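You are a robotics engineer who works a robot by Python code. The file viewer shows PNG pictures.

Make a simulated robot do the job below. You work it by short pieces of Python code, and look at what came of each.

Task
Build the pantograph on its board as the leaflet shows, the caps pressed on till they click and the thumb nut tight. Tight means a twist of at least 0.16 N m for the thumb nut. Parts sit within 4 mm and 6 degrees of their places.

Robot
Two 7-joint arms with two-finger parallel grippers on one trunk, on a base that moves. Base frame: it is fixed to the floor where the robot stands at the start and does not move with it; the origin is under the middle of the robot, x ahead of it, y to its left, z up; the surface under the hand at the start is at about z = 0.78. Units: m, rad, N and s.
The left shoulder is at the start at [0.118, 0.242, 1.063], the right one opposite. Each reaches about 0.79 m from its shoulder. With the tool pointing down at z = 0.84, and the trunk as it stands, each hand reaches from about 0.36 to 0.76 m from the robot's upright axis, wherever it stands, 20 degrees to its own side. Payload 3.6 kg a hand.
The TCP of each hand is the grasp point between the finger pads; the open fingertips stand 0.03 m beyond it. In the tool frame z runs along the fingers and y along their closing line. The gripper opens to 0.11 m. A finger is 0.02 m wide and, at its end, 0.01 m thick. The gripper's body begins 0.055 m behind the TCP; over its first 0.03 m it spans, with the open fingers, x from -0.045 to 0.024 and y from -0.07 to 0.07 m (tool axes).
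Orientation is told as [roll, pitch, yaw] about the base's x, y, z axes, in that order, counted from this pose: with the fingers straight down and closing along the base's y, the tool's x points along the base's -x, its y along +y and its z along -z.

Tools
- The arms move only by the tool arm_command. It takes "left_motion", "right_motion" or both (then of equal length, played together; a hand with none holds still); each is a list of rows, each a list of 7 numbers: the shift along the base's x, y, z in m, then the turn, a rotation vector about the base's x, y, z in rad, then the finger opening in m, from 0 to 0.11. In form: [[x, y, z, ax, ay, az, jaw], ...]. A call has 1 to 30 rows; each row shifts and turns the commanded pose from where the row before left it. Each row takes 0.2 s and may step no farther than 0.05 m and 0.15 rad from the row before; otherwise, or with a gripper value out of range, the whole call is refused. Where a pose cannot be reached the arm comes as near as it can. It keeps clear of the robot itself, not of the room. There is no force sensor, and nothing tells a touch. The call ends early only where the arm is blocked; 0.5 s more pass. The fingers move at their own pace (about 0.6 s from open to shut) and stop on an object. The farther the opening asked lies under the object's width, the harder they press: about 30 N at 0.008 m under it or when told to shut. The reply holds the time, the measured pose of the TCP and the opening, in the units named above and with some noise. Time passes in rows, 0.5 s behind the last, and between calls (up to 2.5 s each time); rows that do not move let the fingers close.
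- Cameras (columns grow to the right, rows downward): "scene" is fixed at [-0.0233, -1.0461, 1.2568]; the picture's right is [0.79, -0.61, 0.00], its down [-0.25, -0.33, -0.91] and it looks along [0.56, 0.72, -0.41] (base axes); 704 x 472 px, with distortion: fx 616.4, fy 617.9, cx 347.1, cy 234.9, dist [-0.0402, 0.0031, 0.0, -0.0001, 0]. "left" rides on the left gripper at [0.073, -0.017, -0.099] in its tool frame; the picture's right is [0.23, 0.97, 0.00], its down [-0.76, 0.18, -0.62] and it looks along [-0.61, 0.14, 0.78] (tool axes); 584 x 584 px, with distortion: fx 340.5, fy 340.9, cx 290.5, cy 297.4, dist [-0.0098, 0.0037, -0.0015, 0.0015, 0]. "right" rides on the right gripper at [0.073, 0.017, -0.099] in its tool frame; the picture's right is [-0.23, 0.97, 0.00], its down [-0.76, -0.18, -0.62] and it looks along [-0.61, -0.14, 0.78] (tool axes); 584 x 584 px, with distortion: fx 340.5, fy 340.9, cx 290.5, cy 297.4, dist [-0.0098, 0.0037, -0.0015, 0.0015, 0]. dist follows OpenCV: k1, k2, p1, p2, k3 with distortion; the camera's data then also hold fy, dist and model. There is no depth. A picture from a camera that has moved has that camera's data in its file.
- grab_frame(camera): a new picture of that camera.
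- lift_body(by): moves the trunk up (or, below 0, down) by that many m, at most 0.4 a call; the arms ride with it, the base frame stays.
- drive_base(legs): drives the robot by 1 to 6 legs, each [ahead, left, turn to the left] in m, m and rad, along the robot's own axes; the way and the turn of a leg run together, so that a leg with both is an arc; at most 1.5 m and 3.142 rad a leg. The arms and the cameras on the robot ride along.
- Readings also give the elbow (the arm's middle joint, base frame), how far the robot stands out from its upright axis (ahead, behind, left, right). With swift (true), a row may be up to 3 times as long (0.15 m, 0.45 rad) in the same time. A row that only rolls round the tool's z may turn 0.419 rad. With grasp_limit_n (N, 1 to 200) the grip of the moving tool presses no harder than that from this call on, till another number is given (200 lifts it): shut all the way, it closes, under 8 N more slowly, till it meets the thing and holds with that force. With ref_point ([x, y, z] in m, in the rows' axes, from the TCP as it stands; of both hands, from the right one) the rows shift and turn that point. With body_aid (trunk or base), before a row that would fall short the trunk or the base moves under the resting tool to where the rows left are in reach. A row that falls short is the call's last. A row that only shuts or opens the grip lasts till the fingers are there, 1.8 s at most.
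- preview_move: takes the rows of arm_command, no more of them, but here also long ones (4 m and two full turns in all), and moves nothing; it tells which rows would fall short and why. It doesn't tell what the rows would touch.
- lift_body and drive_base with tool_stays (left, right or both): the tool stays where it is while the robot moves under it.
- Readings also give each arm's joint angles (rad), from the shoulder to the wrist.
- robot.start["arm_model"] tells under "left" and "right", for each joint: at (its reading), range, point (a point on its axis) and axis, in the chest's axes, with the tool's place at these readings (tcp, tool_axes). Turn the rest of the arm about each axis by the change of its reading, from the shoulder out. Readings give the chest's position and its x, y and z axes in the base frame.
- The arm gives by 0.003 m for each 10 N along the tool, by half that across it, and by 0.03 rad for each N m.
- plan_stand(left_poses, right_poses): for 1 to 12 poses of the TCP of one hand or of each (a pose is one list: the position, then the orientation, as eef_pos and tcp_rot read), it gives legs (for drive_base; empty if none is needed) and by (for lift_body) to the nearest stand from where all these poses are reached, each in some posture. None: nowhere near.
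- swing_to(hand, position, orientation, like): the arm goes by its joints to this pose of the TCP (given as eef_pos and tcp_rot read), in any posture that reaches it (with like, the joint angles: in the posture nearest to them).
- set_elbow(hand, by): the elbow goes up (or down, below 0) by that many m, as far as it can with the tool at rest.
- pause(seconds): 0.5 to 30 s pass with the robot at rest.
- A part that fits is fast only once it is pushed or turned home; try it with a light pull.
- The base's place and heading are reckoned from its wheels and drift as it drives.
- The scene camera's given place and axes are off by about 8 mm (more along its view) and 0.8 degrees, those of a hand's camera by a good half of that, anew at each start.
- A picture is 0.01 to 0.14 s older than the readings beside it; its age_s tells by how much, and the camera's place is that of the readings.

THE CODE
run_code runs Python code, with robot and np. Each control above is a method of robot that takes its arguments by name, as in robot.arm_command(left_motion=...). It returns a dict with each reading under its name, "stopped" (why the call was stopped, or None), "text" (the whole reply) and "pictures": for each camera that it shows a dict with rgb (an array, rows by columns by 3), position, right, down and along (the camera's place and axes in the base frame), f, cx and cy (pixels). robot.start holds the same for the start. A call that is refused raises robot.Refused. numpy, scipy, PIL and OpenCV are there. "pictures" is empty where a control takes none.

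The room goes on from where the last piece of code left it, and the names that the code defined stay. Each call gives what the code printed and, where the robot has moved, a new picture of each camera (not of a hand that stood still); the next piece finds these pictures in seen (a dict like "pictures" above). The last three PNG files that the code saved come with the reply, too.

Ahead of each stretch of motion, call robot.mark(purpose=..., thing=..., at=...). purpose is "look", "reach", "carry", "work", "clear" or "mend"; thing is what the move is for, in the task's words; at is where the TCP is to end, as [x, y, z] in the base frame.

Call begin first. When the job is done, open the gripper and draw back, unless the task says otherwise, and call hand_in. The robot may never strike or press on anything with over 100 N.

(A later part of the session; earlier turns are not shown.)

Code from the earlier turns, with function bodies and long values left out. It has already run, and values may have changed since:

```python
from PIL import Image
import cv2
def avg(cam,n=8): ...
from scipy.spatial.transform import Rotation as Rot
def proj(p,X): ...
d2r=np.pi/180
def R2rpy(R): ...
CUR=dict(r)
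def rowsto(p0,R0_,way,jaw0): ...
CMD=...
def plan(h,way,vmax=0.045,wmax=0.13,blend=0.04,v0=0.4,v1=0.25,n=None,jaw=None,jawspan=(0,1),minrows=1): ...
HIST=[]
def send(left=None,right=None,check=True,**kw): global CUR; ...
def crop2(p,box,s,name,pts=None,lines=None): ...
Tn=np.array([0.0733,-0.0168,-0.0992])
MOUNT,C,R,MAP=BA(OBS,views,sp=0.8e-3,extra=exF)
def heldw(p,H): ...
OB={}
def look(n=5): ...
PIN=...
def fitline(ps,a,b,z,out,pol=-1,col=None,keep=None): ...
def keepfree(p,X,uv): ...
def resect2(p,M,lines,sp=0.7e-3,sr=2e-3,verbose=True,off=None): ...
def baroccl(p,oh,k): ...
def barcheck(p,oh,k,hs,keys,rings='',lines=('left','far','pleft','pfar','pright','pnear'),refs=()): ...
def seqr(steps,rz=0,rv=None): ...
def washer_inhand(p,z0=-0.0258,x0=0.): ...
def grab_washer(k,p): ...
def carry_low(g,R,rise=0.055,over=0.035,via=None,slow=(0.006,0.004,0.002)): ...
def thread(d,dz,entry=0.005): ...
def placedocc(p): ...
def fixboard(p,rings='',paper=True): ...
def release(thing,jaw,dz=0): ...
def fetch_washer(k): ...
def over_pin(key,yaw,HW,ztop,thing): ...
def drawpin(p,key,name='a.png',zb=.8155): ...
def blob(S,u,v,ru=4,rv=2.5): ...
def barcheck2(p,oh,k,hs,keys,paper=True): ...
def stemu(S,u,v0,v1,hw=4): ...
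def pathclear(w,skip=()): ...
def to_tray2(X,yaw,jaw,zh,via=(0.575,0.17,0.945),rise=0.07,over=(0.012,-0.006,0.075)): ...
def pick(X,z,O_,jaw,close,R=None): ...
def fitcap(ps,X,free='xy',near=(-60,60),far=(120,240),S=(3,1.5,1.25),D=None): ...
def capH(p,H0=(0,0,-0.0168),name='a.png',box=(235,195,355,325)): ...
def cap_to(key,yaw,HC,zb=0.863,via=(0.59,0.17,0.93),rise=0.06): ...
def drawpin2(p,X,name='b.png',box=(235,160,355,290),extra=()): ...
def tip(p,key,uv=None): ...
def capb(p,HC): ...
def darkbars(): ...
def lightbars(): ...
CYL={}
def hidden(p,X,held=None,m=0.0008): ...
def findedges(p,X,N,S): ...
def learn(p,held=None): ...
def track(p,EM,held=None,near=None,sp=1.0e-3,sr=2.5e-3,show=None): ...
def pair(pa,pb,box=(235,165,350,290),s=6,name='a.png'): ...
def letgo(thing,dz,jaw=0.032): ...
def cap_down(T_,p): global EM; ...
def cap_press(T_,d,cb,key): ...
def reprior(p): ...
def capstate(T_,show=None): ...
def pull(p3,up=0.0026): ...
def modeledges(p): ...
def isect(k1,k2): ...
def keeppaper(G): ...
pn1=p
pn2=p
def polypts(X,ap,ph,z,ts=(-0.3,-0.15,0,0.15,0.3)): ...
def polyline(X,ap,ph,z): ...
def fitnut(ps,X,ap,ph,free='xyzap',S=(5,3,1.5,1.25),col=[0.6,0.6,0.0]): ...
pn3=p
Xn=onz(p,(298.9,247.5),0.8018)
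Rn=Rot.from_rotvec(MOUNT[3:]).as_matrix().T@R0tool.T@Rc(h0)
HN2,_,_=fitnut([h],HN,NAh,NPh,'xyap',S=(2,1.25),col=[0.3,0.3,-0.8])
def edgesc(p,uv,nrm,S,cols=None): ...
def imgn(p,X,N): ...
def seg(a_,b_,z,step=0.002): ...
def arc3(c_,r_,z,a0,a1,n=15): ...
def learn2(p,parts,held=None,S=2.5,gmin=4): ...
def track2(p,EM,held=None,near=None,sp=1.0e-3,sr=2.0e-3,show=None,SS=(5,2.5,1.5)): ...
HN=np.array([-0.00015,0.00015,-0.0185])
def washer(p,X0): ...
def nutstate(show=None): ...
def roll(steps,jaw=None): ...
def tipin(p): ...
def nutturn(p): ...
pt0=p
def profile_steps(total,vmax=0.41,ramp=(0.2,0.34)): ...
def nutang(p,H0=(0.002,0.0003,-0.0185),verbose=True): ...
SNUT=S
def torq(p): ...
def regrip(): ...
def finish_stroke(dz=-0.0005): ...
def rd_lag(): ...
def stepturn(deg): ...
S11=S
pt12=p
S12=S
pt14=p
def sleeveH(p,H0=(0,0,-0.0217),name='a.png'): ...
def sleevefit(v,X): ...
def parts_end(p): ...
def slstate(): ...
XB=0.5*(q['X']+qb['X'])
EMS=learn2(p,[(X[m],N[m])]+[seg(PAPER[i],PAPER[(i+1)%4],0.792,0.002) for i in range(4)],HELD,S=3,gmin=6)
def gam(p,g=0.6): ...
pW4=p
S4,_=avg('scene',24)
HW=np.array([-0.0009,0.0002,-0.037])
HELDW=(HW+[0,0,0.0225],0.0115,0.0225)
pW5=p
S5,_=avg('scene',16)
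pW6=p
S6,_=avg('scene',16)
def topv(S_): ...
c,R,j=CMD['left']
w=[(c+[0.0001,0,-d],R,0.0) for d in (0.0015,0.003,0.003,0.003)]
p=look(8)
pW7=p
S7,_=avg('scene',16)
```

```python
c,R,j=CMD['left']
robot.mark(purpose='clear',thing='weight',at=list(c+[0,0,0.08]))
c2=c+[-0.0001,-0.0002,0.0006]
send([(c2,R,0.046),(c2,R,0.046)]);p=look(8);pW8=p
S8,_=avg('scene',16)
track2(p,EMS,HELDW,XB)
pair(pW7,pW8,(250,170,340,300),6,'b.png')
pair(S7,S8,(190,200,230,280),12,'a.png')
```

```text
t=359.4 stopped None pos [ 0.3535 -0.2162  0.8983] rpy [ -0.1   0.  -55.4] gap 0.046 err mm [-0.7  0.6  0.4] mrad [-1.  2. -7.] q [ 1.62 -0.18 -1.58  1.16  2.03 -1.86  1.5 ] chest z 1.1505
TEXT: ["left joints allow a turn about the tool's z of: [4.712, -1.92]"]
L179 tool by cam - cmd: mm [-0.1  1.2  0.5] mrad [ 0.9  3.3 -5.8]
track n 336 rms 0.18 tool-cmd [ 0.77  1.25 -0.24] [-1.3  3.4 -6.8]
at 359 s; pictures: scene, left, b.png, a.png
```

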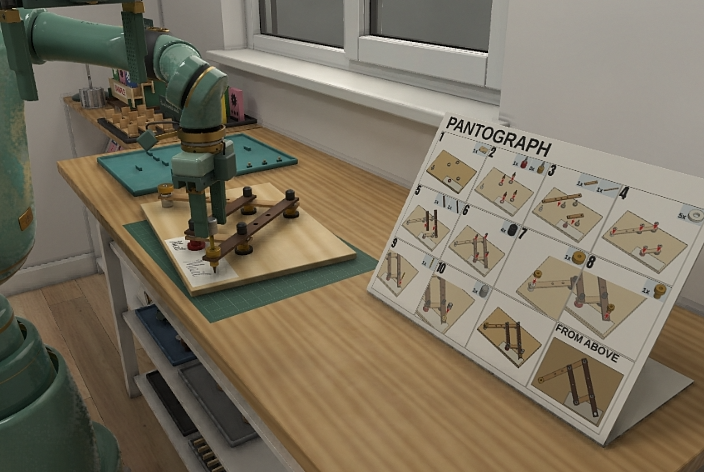

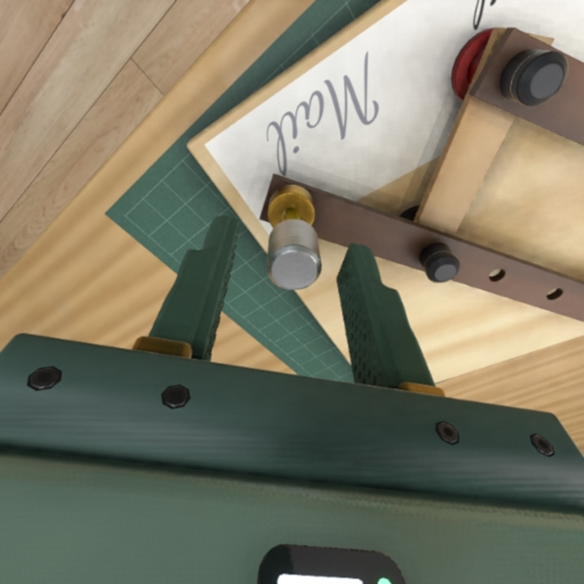

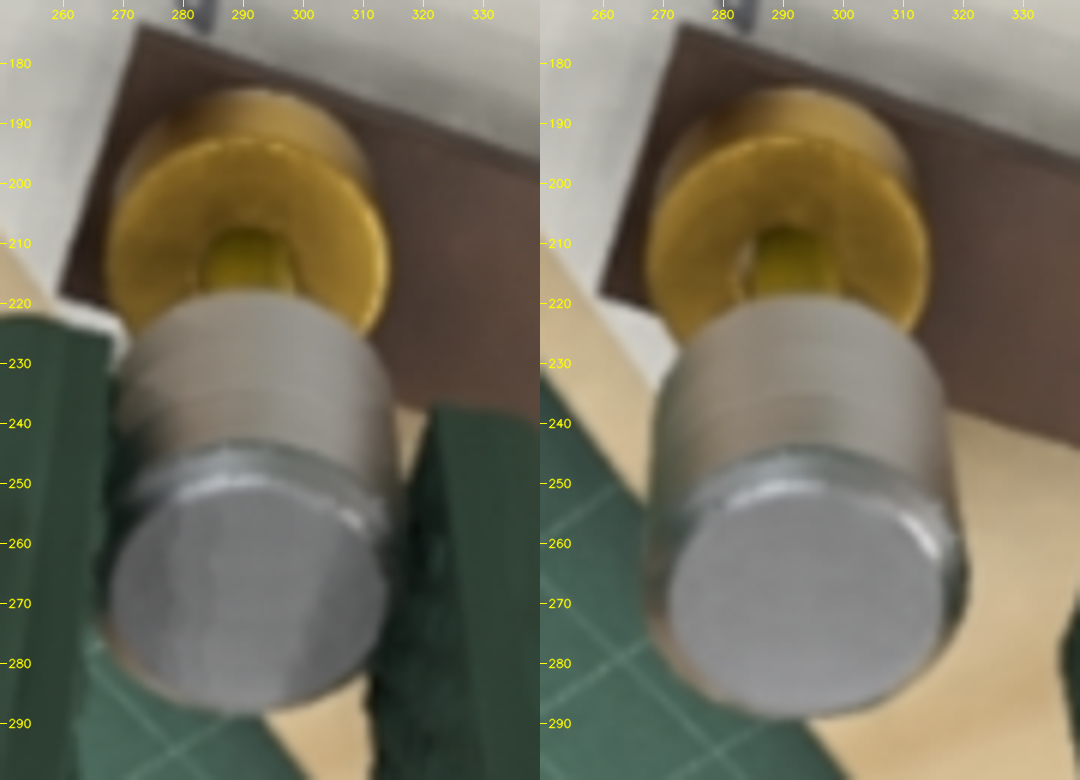

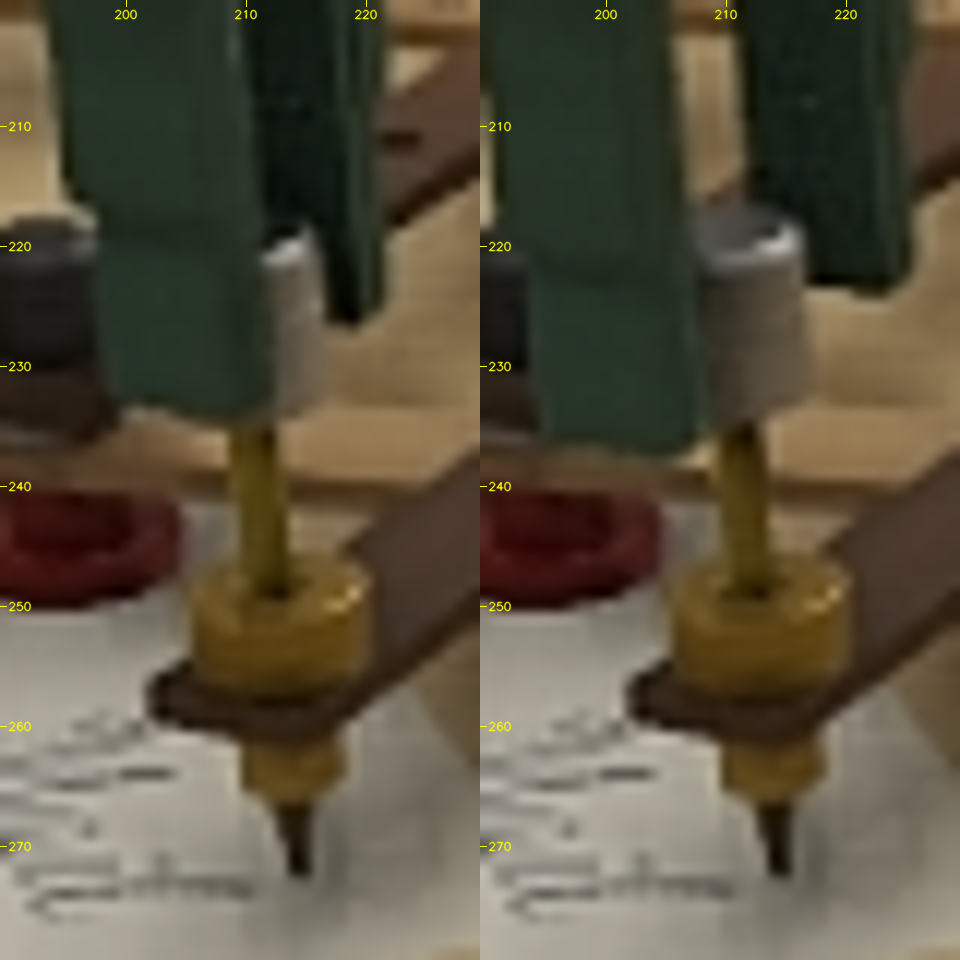

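```python
c,R,j=CMD['left']
pts=np.array([[0.4185,0.1185,0.83],[0.5302,-0.0188,0.84],[0.5867,-0.0876,0.84],[0.3747,-0.1038,0.84],[0.4305,-0.1729,0.84],[0.354,-0.215,0.88],[0.354,-0.215,0.79]])
def vcam(pos,R):
    q=dict(p);Rm=R@Rot.from_rotvec(MOUNT[3:]).as_matrix()@Rn
    q['position']=np.array(pos)+R@(Tn+MOUNT[:3]);q['right'],q['down'],q['along']=Rm.T;return q
for g in ([0.40,0.05,1.05],[0.37,0.06,1.06],[0.36,0.10,1.05],[0.38,0.10,1.04]):
    print(g,np.round(proj(vcam(g,R),pts)).astype(int).tolist())
    w=plan('left',[(c+[0,0,0.09],R),(np.array(g),R)],vmax=0.045,blend=0.03,v0=0.25,jaw=0.08,jawspan=(0.3,1))
    print(robot.preview_move(left_motion=rowsto(c,R,w,j))['text'][:200])
```

```text
[0.4, 0.05, 1.05] [[369, 95], [322, 278], [307, 334], [159, 229], [165, 297], [67, 300], [105, 253]]
every row is in reach
[0.37, 0.06, 1.06] [[376, 131], [331, 293], [316, 344], [180, 249], [183, 311], [94, 314], [125, 268]]
every row is in reach
[0.36, 0.1, 1.05] [[347, 173], [310, 320], [298, 366], [163, 280], [168, 336], [81, 342], [113, 294]]
every row is in reach
[0.38, 0.1, 1.04] [[335, 160], [300, 316], [289, 365], [145, 274], [152, 333], [59, 340], [96, 289]]
every row is in reach
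at 359 s; pictures: scene
```

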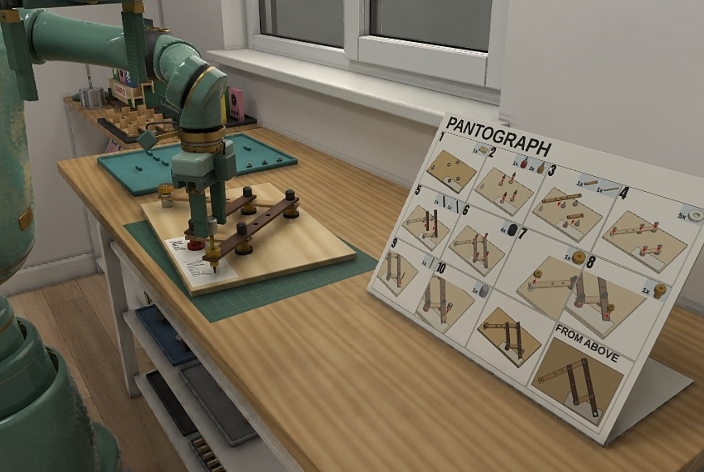

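```python
g=np.array([0.40,0.03,1.05])
robot.mark(purpose='clear',thing='weight',at=list(g))
w=plan('left',[(c+[0,0,0.09],R),(g,R)],vmax=0.042,blend=0.03,v0=0.2,jaw=0.09,jawspan=(0.3,1))
for q in w[:4]: print(np.round(q[0],4),round(q[2],3))
w+=[w[-1]]
send(w);p=look(10);pF=p
SF,_=avg('scene',20)
crop2(SF,(135,170,375,300),4.6,'a.png')
crop2(pF,(20,20,450,370),2.5,'b.png')
crop2(SF,(365,105,704,450),3.3,'c.png')
```

```text
[ 0.3542 -0.2168  0.9151] 0.046
[ 0.3542 -0.2168  0.9499] 0.046
[ 0.3564 -0.2048  0.9872] 0.046
[ 0.3634 -0.1672  1.0004] 0.052
t=361.9 stopped None pos [0.3986 0.0306 1.052 ] rpy [ -0.1  -0.1 -55.2] gap 0.09 err mm [-1.4  0.6  2. ] mrad [-3.  0. -3.] q [ 2.    0.63 -1.48  2.14  2.54 -2.03  1.78] chest z 1.1456
TEXT: ["left joints allow a turn about the tool's z of: [5.236, -2.269]"]
L180 tool by cam - cmd: mm [-0.5  1.3  0.8] mrad [-5.6  2.2 -0.8]
at 362 s; pictures: scene, left, a.png, b.png, c.png
```

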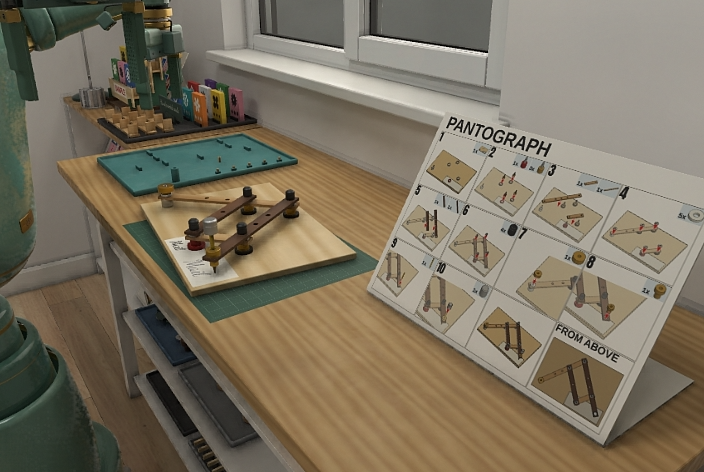

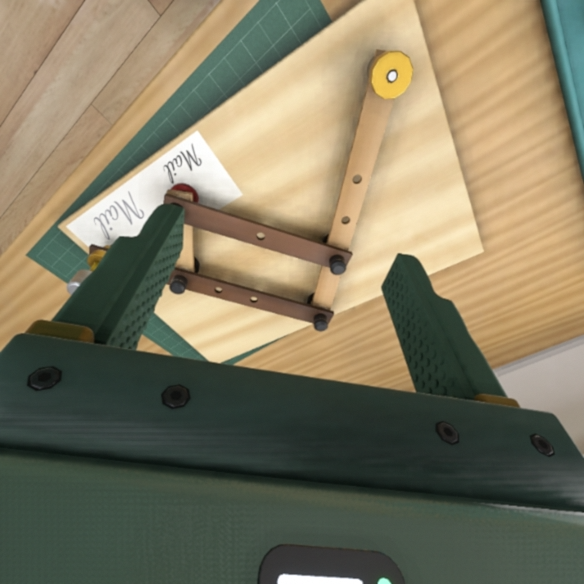

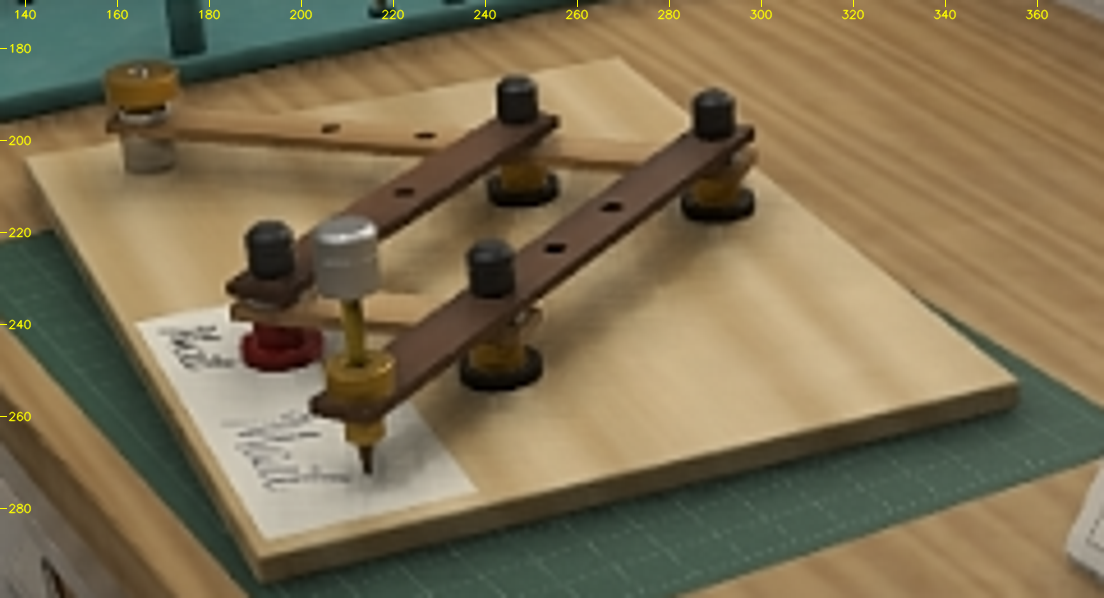

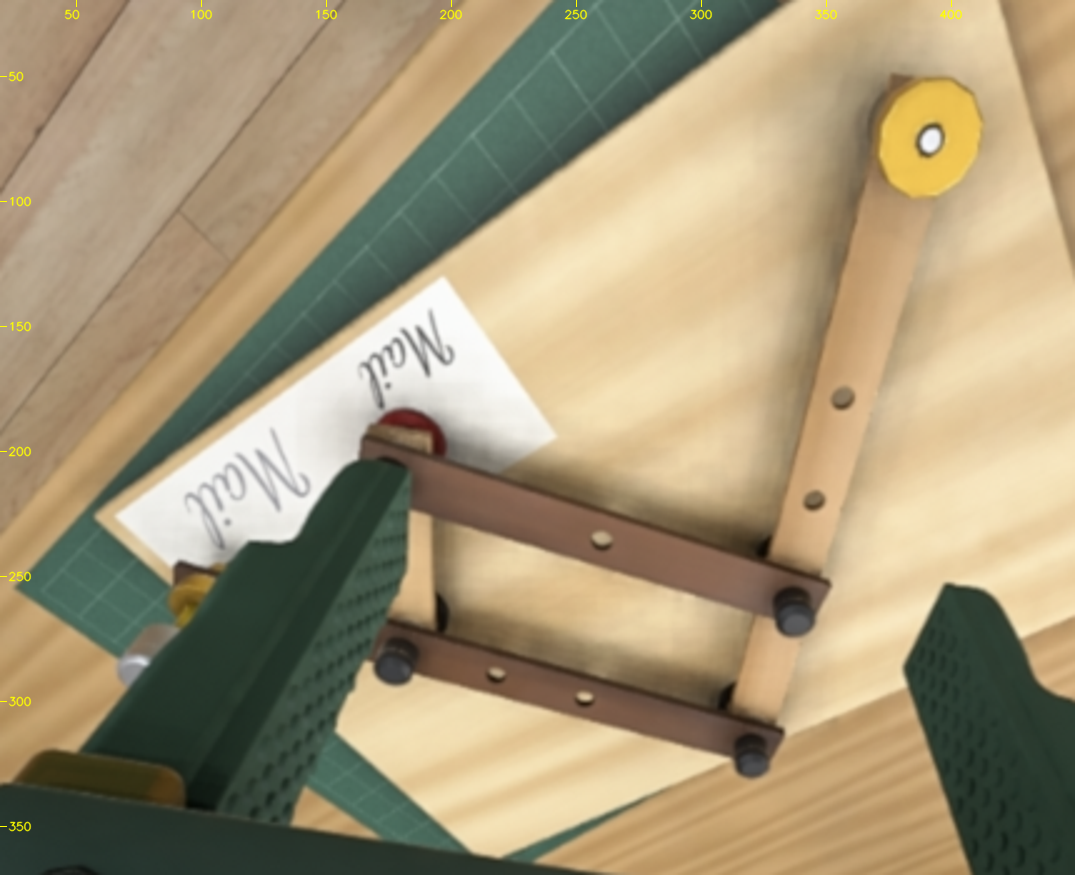

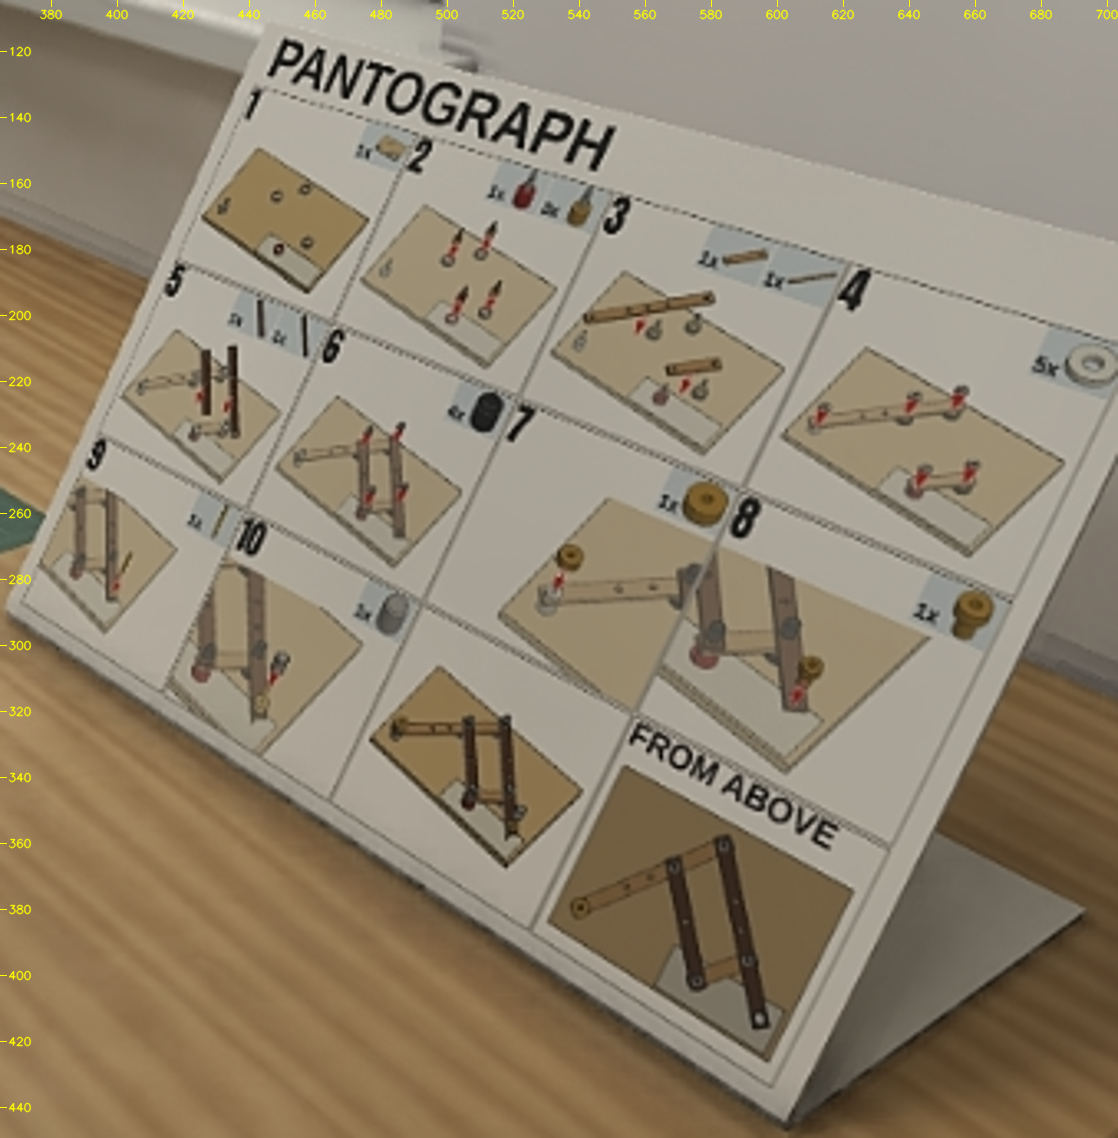

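```python
SF,_=avg('scene',40)
A=np.linspace(0,6.3,60)
ims=[crop2(gam(SF,0.75),b,12,None) for b in ((148,175,188,215),(228,180,268,220),(270,182,310,222))]
ims2=[crop2(gam(SF,0.75),b,12,None) for b in ((175,213,215,253),(222,217,262,257),(192,212,232,252))]
Image.fromarray(np.vstack([np.hstack(ims),np.hstack(ims2)])).save('a.png')
for k,X in PIN.items():
    print(k,np.round(X,4),[(z,np.round(proj(SF,np.r_[X[:2],z]),1).tolist()) for z in (0.792,0.8205,0.826,0.838,0.844)])
print({k:np.round(v,4) for k,v in CYL.items()})
print([ (np.round(b[3],4),np.round(b[4],4)) for b in darkbars()+lightbars()])
print(np.round(OB['nut'].min(0),4),np.round(OB['nut'].max(0),4))
```

```text
T [ 0.3747 -0.1038] [(0.792, [197.9, 244.3]), (0.8205, [196.3, 229.6]), (0.826, [196.0, 226.7]), (0.838, [195.3, 220.4]), (0.844, [195.0, 217.2])]
C [ 0.4305 -0.1729] [(0.792, [244.8, 249.3]), (0.8205, [243.6, 234.3]), (0.826, [243.4, 231.4]), (0.838, [242.9, 225.0]), (0.844, [242.7, 221.8])]
A [ 0.5302 -0.0188] [(0.792, [250.6, 209.9]), (0.8205, [249.7, 196.6]), (0.826, [249.5, 194.0]), (0.838, [249.1, 188.3]), (0.844, [248.9, 185.4])]
B [ 0.5867 -0.0876] [(0.792, [292.9, 213.5]), (0.8205, [292.4, 200.1]), (0.826, [292.3, 197.5]), (0.838, [292.1, 191.7]), (0.844, [291.9, 188.8])]
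P [0.4185 0.1185] [(0.792, [170.5, 202.7]), (0.8205, [168.9, 189.8]), (0.826, [168.6, 187.3]), (0.838, [167.9, 181.7]), (0.844, [167.6, 178.9])]
{'B': array([ 0.5861, -0.0876,  0.009 ,  0.8258,  0.8438]), 'A': array([ 0.5305, -0.019 ,  0.009 ,  0.8258,  0.8438]), 'T': array([ 0.3749, -0.1038,  0.009 ,  0.8258,  0.8438]), 'C': array([ 0.4308, -0.173 ,  0.009 ,  0.8258,  0.8438]), 'P': array([0.4185, 0.1185, 0.0166, 0.8195, 0.838 ]), 'S': array([ 0.3538, -0.2148,  0.012 ,  0.8245,  0.834 ]), 'pencil': array([ 0.3535, -0.2145,  0.004 ,  0.83  ,  0.877 ])}
[(np.float64(0.8195), np.float64(0.8255)), (np.float64(0.8195), np.float64(0.8255)), (np.float64(0.8095), np.float64(0.8155)), (np.float64(0.8095), np.float64(0.8155))]
[0.5446 0.496  0.7976] [0.577  0.5285 0.7976]
at 362 s; pictures: a.png
```

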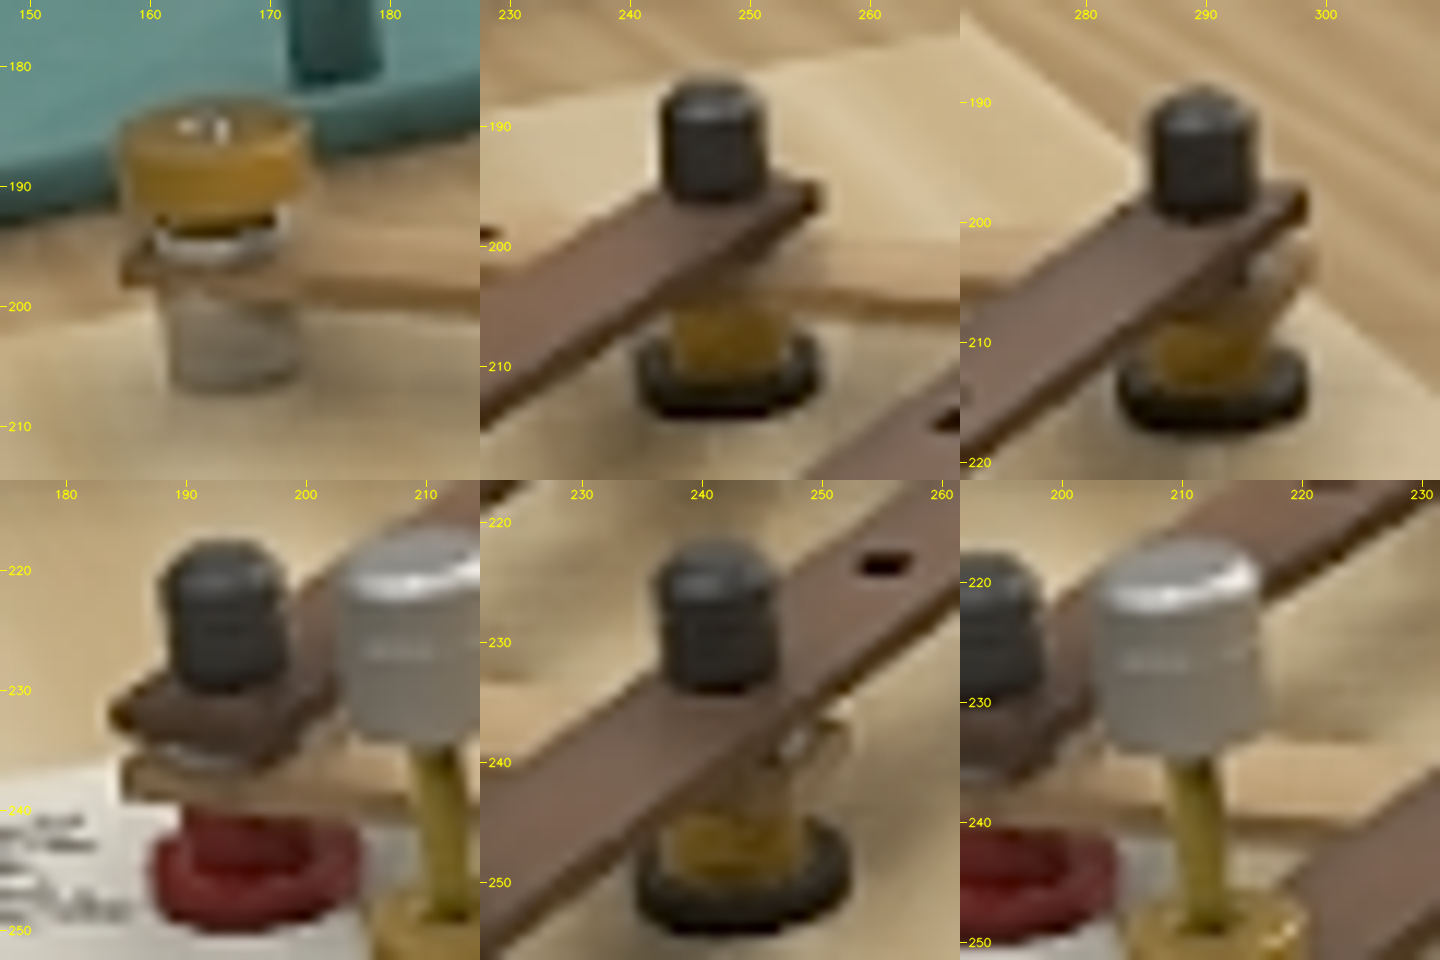

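```python
for i,h in enumerate(HIST):
    c_=h['cmd'][0]
    if (np.hypot(c_[0]-0.561,c_[1]-0.5135)<0.02) or (np.hypot(c_[0]-0.4185,c_[1]-0.1185)<0.02 and i>90):
        r=h['r'];print(i,round(r['time'],1),np.round(c_,4),'yaw %.0f'%(R2rpy(h['cmd'][1])[2]/d2r),'jaw',round(h['cmd'][2],3),'meas',np.round(r['left_eef_pos'],4),r['left_finger_gap'],'yawm %.1f'%(r['left_tcp_rot'][2]/d2r))
pics=[k for k,v in globals().items() if isinstance(v,dict) and 'rgb' in v]
print([k for k in pics if not k.startswith('L')])
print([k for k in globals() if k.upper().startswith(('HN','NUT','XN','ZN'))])
S0_=robot.start['pictures']['scene']
crop2(gam(S0_,0.75),(125,130,205,180),12,'a.png')
```

```text
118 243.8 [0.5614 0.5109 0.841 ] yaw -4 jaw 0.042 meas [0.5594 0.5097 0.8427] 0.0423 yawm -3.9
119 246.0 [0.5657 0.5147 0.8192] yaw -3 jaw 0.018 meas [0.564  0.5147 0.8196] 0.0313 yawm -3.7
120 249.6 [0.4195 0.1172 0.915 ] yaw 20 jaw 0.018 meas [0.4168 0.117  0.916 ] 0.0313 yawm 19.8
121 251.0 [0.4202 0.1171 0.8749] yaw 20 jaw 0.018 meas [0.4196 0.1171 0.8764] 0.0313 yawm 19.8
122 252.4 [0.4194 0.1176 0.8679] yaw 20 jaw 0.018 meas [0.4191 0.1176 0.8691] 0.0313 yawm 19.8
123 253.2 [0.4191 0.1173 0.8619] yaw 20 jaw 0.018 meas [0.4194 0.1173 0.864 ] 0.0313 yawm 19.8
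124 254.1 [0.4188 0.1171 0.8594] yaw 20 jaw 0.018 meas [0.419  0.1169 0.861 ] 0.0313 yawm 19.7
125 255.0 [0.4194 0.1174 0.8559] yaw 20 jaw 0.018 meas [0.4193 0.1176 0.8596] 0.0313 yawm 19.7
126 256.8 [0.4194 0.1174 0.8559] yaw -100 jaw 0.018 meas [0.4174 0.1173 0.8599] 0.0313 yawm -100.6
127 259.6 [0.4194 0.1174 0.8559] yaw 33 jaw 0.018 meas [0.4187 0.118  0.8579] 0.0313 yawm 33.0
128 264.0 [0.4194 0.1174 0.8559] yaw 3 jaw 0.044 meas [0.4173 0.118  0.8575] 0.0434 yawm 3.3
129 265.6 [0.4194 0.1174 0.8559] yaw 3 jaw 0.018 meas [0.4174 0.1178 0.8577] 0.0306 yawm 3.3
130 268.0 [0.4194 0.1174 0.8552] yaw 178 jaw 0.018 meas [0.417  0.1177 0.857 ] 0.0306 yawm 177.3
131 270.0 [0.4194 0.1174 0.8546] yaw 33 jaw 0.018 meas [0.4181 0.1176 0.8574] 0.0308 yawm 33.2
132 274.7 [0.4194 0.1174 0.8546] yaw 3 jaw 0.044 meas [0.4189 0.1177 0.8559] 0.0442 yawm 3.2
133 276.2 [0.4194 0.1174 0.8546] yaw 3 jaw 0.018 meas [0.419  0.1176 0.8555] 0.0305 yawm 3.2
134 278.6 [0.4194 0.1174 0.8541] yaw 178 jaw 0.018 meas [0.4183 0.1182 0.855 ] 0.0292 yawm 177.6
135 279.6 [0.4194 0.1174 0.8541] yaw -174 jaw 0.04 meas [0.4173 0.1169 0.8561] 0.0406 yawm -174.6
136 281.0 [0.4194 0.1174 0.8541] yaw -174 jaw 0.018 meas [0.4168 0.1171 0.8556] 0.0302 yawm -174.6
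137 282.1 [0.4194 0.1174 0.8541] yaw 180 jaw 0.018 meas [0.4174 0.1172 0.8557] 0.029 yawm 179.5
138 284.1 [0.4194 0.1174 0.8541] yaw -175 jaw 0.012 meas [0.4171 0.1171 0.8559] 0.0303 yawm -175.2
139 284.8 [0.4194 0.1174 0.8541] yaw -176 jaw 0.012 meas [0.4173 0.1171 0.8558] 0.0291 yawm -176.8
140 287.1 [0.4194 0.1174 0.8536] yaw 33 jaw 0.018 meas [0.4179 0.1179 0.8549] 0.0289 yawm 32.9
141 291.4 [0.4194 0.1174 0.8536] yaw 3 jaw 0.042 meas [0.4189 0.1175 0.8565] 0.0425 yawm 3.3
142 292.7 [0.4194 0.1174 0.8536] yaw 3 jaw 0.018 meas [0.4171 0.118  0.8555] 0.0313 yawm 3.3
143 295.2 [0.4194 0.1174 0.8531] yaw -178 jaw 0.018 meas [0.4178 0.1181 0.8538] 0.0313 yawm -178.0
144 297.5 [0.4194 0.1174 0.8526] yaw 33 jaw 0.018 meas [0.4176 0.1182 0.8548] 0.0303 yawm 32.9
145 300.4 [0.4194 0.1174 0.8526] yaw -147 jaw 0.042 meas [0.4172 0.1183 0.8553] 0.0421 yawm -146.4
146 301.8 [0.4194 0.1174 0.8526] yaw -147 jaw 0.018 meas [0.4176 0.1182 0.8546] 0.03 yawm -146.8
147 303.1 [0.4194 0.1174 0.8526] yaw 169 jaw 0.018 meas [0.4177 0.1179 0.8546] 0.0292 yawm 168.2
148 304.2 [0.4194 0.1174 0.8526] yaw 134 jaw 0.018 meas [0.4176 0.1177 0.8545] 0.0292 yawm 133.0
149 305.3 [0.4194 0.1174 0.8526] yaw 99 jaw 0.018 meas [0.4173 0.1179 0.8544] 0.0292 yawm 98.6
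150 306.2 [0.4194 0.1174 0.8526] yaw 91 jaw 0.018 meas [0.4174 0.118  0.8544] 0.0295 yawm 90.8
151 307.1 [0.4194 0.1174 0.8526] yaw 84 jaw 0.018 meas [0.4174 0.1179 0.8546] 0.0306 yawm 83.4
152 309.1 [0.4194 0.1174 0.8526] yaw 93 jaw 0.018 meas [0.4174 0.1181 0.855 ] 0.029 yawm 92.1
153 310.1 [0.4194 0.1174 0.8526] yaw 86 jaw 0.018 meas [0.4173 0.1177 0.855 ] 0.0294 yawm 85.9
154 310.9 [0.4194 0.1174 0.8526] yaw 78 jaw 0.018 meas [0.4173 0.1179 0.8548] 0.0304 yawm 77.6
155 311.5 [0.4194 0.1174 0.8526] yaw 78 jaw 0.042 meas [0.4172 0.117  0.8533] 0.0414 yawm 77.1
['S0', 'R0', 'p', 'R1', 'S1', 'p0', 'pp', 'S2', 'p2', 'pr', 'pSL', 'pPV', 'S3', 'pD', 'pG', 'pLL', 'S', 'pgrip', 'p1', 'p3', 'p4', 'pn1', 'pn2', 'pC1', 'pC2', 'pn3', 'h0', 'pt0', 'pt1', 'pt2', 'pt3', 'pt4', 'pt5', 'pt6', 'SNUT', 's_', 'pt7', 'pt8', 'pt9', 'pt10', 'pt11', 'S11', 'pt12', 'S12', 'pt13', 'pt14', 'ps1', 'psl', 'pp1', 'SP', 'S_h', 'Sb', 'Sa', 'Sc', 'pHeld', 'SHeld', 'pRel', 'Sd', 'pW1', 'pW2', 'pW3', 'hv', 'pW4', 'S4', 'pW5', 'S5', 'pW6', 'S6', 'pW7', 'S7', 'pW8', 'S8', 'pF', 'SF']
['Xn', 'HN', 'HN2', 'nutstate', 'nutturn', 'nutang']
at 362 s; pictures: a.png
```

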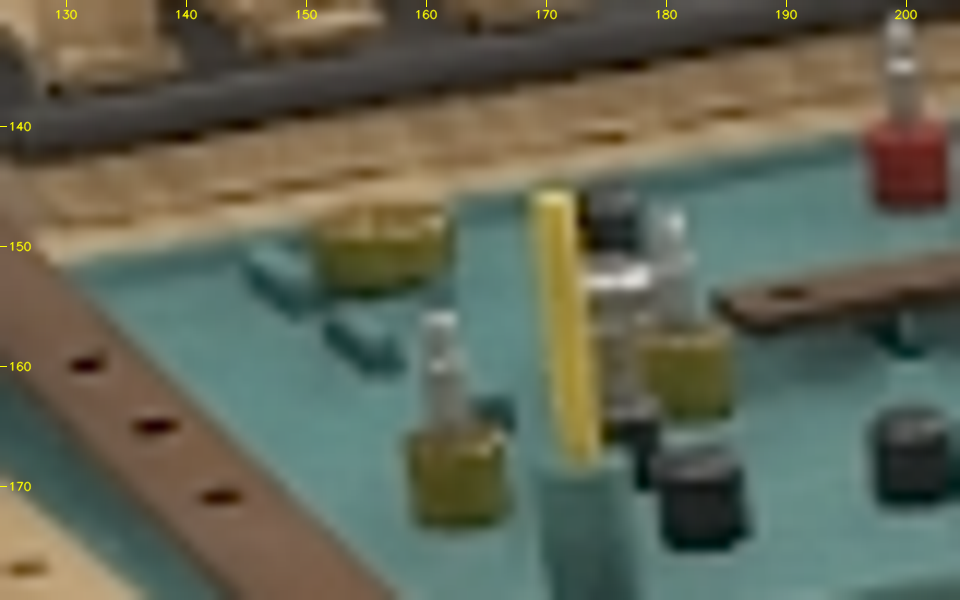

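```python
print(Xn,HN,HN2)
b=(148,170,188,215)
ims=[crop2(gam(s,0.75),b,9,None) for s in (SNUT,S11,S12,SF)]
Image.fromarray(np.hstack(ims)).save('a.png')
for k in ['pn1','pn2','pn3']+['pt%d'%i for i in range(15)]:
    q=globals()[k];print(k,q.get('name'),np.round(q['cmd'][0],4),round(q['cmd'][2],3))
ims=[crop2(gam(q,0.75),(235,185,350,310),4,None) for q in (pn1,pn2,pn3,pt0,pt12,pt14)]
Image.fromarray(np.vstack([np.hstack(ims[:3]),np.hstack(ims[3:])])).save('b.png')
```

```text
[0.5649 0.5149 0.8018] [-0.0001  0.0001 -0.0185] [-0.0002  0.0001 -0.0185]
pn1 L112 [0.6086 0.4978 0.8453] 0.032
pn2 L113 [0.609  0.4963 0.8198] 0.009
pn3 L120 [0.5614 0.5109 0.841 ] 0.042
pt0 L127 [0.4194 0.1174 0.8559] 0.018
pt1 L128 [0.4194 0.1174 0.8559] 0.018
pt2 L129 [0.4194 0.1174 0.8559] 0.018
pt3 L130 [0.4194 0.1174 0.8559] 0.044
pt4 L148 [0.4194 0.1174 0.8526] 0.018
pt5 L149 [0.4194 0.1174 0.8526] 0.018
pt6 L146 [0.4194 0.1174 0.8526] 0.018
pt7 L137 [0.4194 0.1174 0.8541] 0.04
pt8 L140 [0.4194 0.1174 0.8541] 0.012
pt9 L141 [0.4194 0.1174 0.8541] 0.012
pt10 L151 [0.4194 0.1174 0.8526] 0.018
pt11 L152 [0.4194 0.1174 0.8526] 0.018
pt12 L153 [0.4194 0.1174 0.8526] 0.018
pt13 L154 [0.4194 0.1174 0.8526] 0.018
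pt14 L155 [0.4194 0.1174 0.8526] 0.018
at 362 s; pictures: a.png, b.png
```

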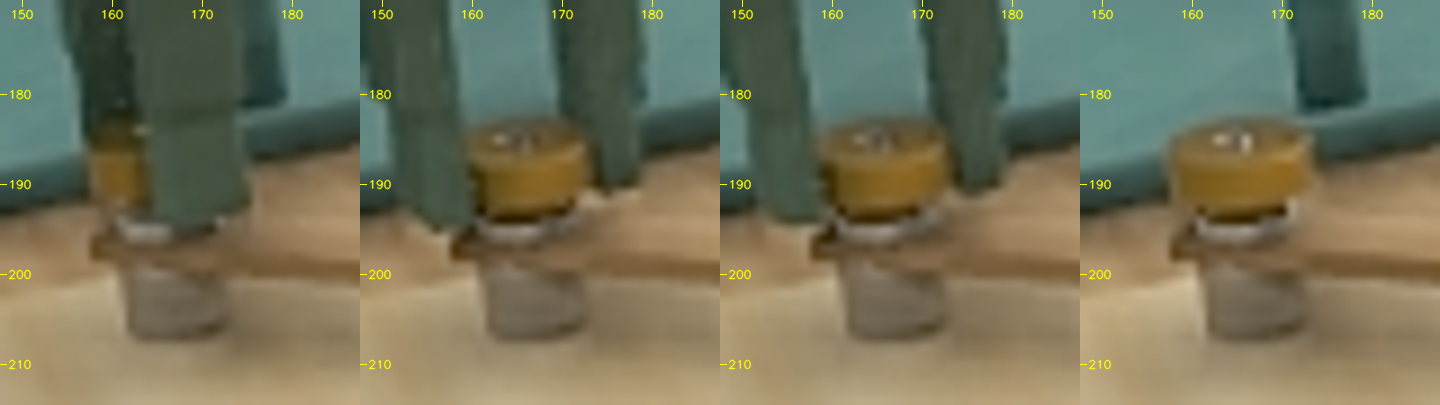

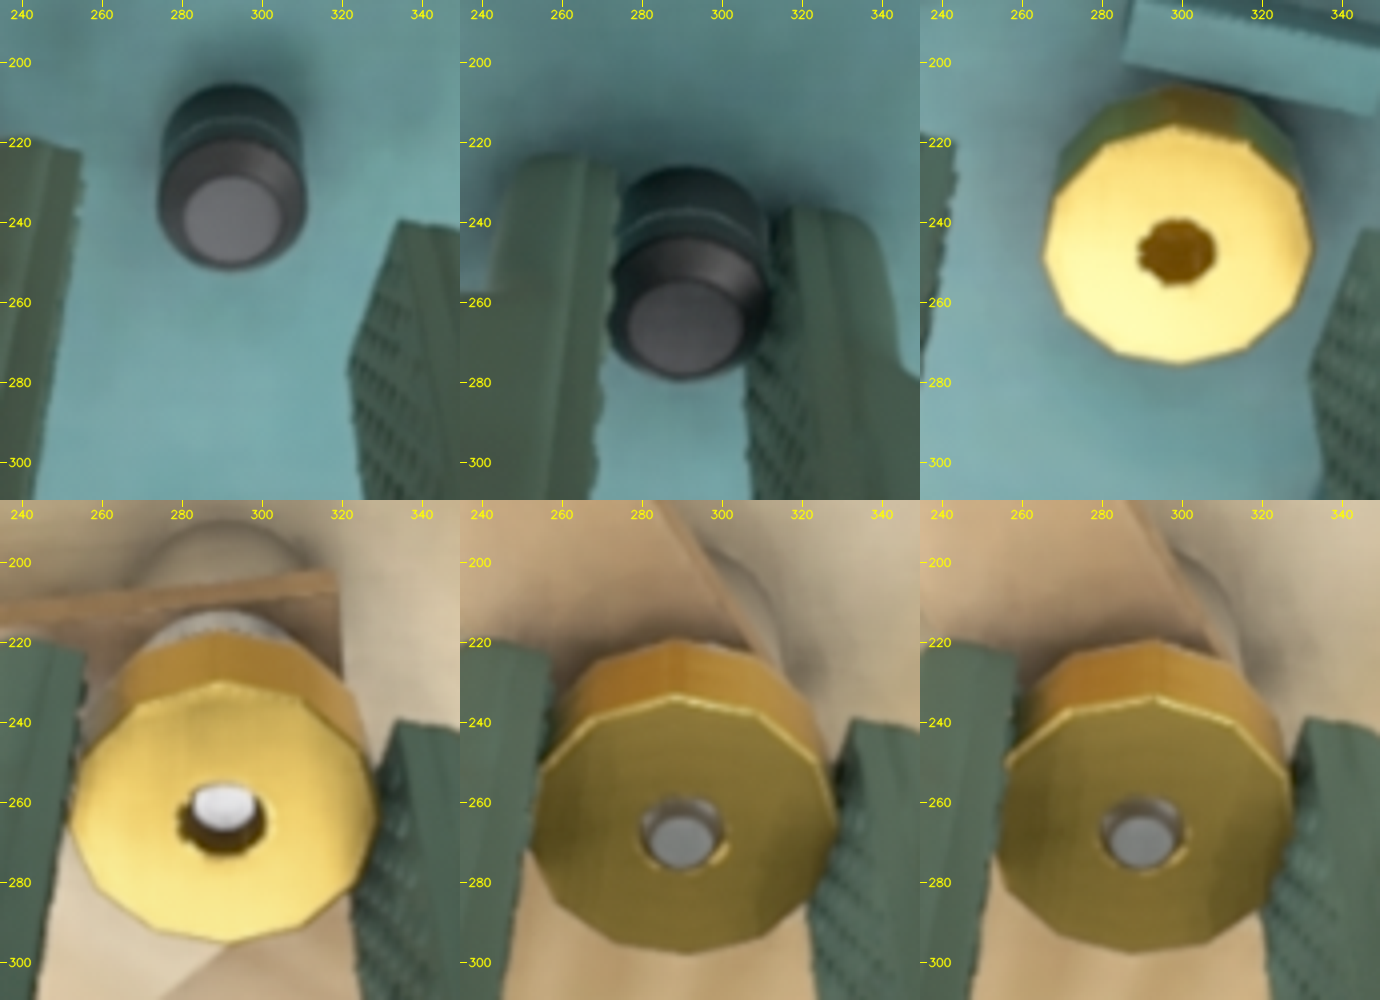

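```python
a0=S0_['rgb'].astype(float);a1=SF['rgb'].astype(float)
a0*=a1[300:,:].mean()/a0[300:,:].mean()
df=cv2.GaussianBlur(np.abs(a0-a1).max(2),(0,0),1.0)
top=np.hstack([np.clip(a0,0,255),a1]).astype(np.uint8)
bot=np.hstack([np.repeat(np.clip(df*5,0,255)[...,None],3,2),np.zeros_like(a1)]).astype(np.uint8)
Image.fromarray(np.vstack([top,bot])).save('a.png')
print(CUR['left_finger_gap'],CUR['right_finger_gap'],CUR['left_eef_pos'],CUR['right_eef_pos'])
```

```text
0.09 0.1097 [0.3986, 0.0306, 1.052] [0.1593, -0.3691, 1.1629]
at 362 s; pictures: a.png
```

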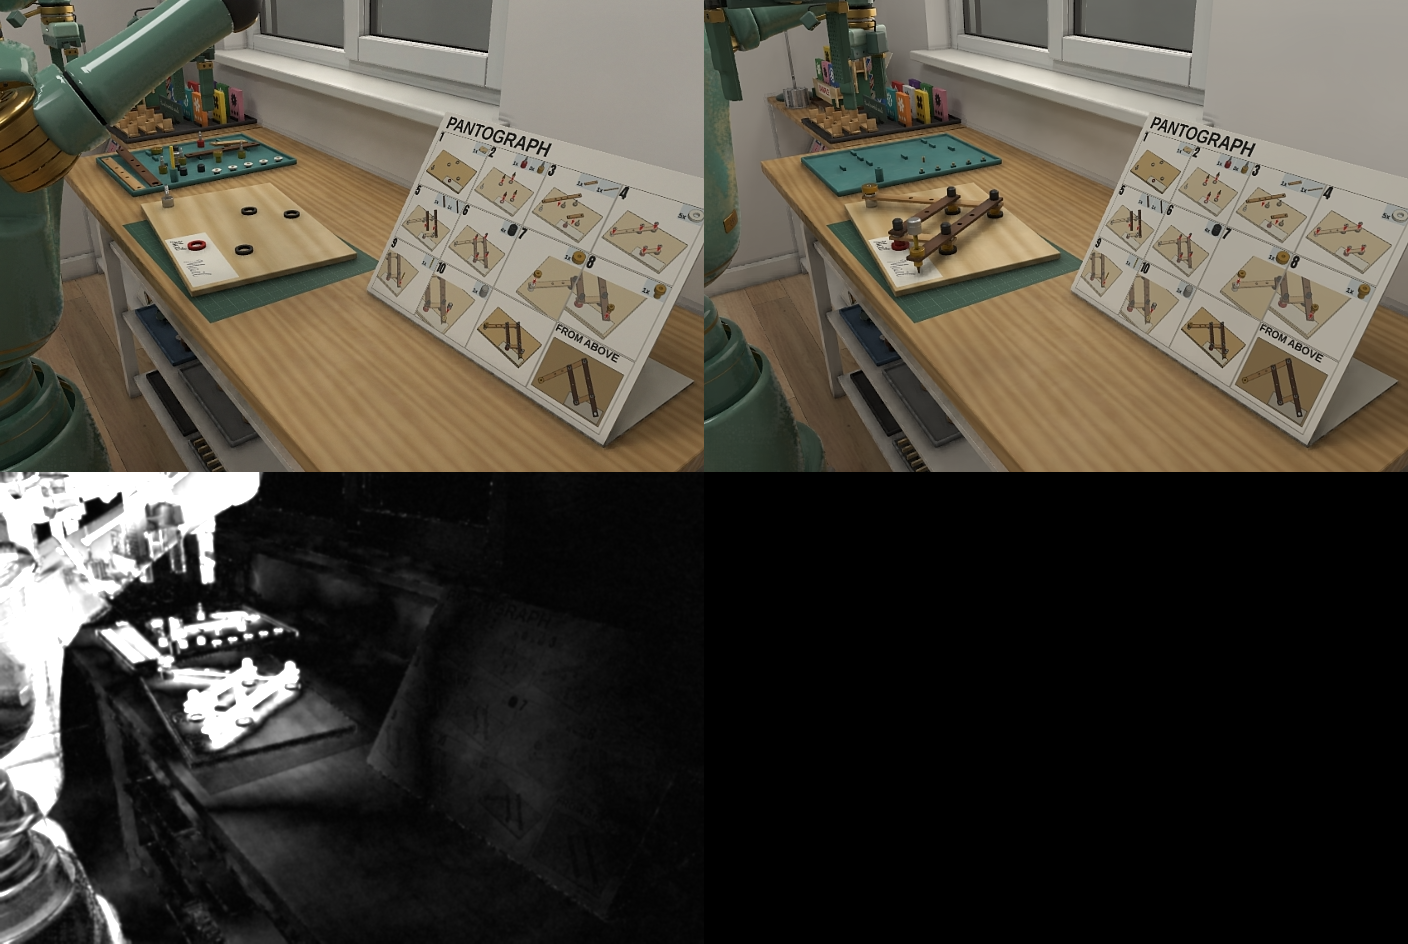

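Request:
hand_in()

```text
Handed in.
```

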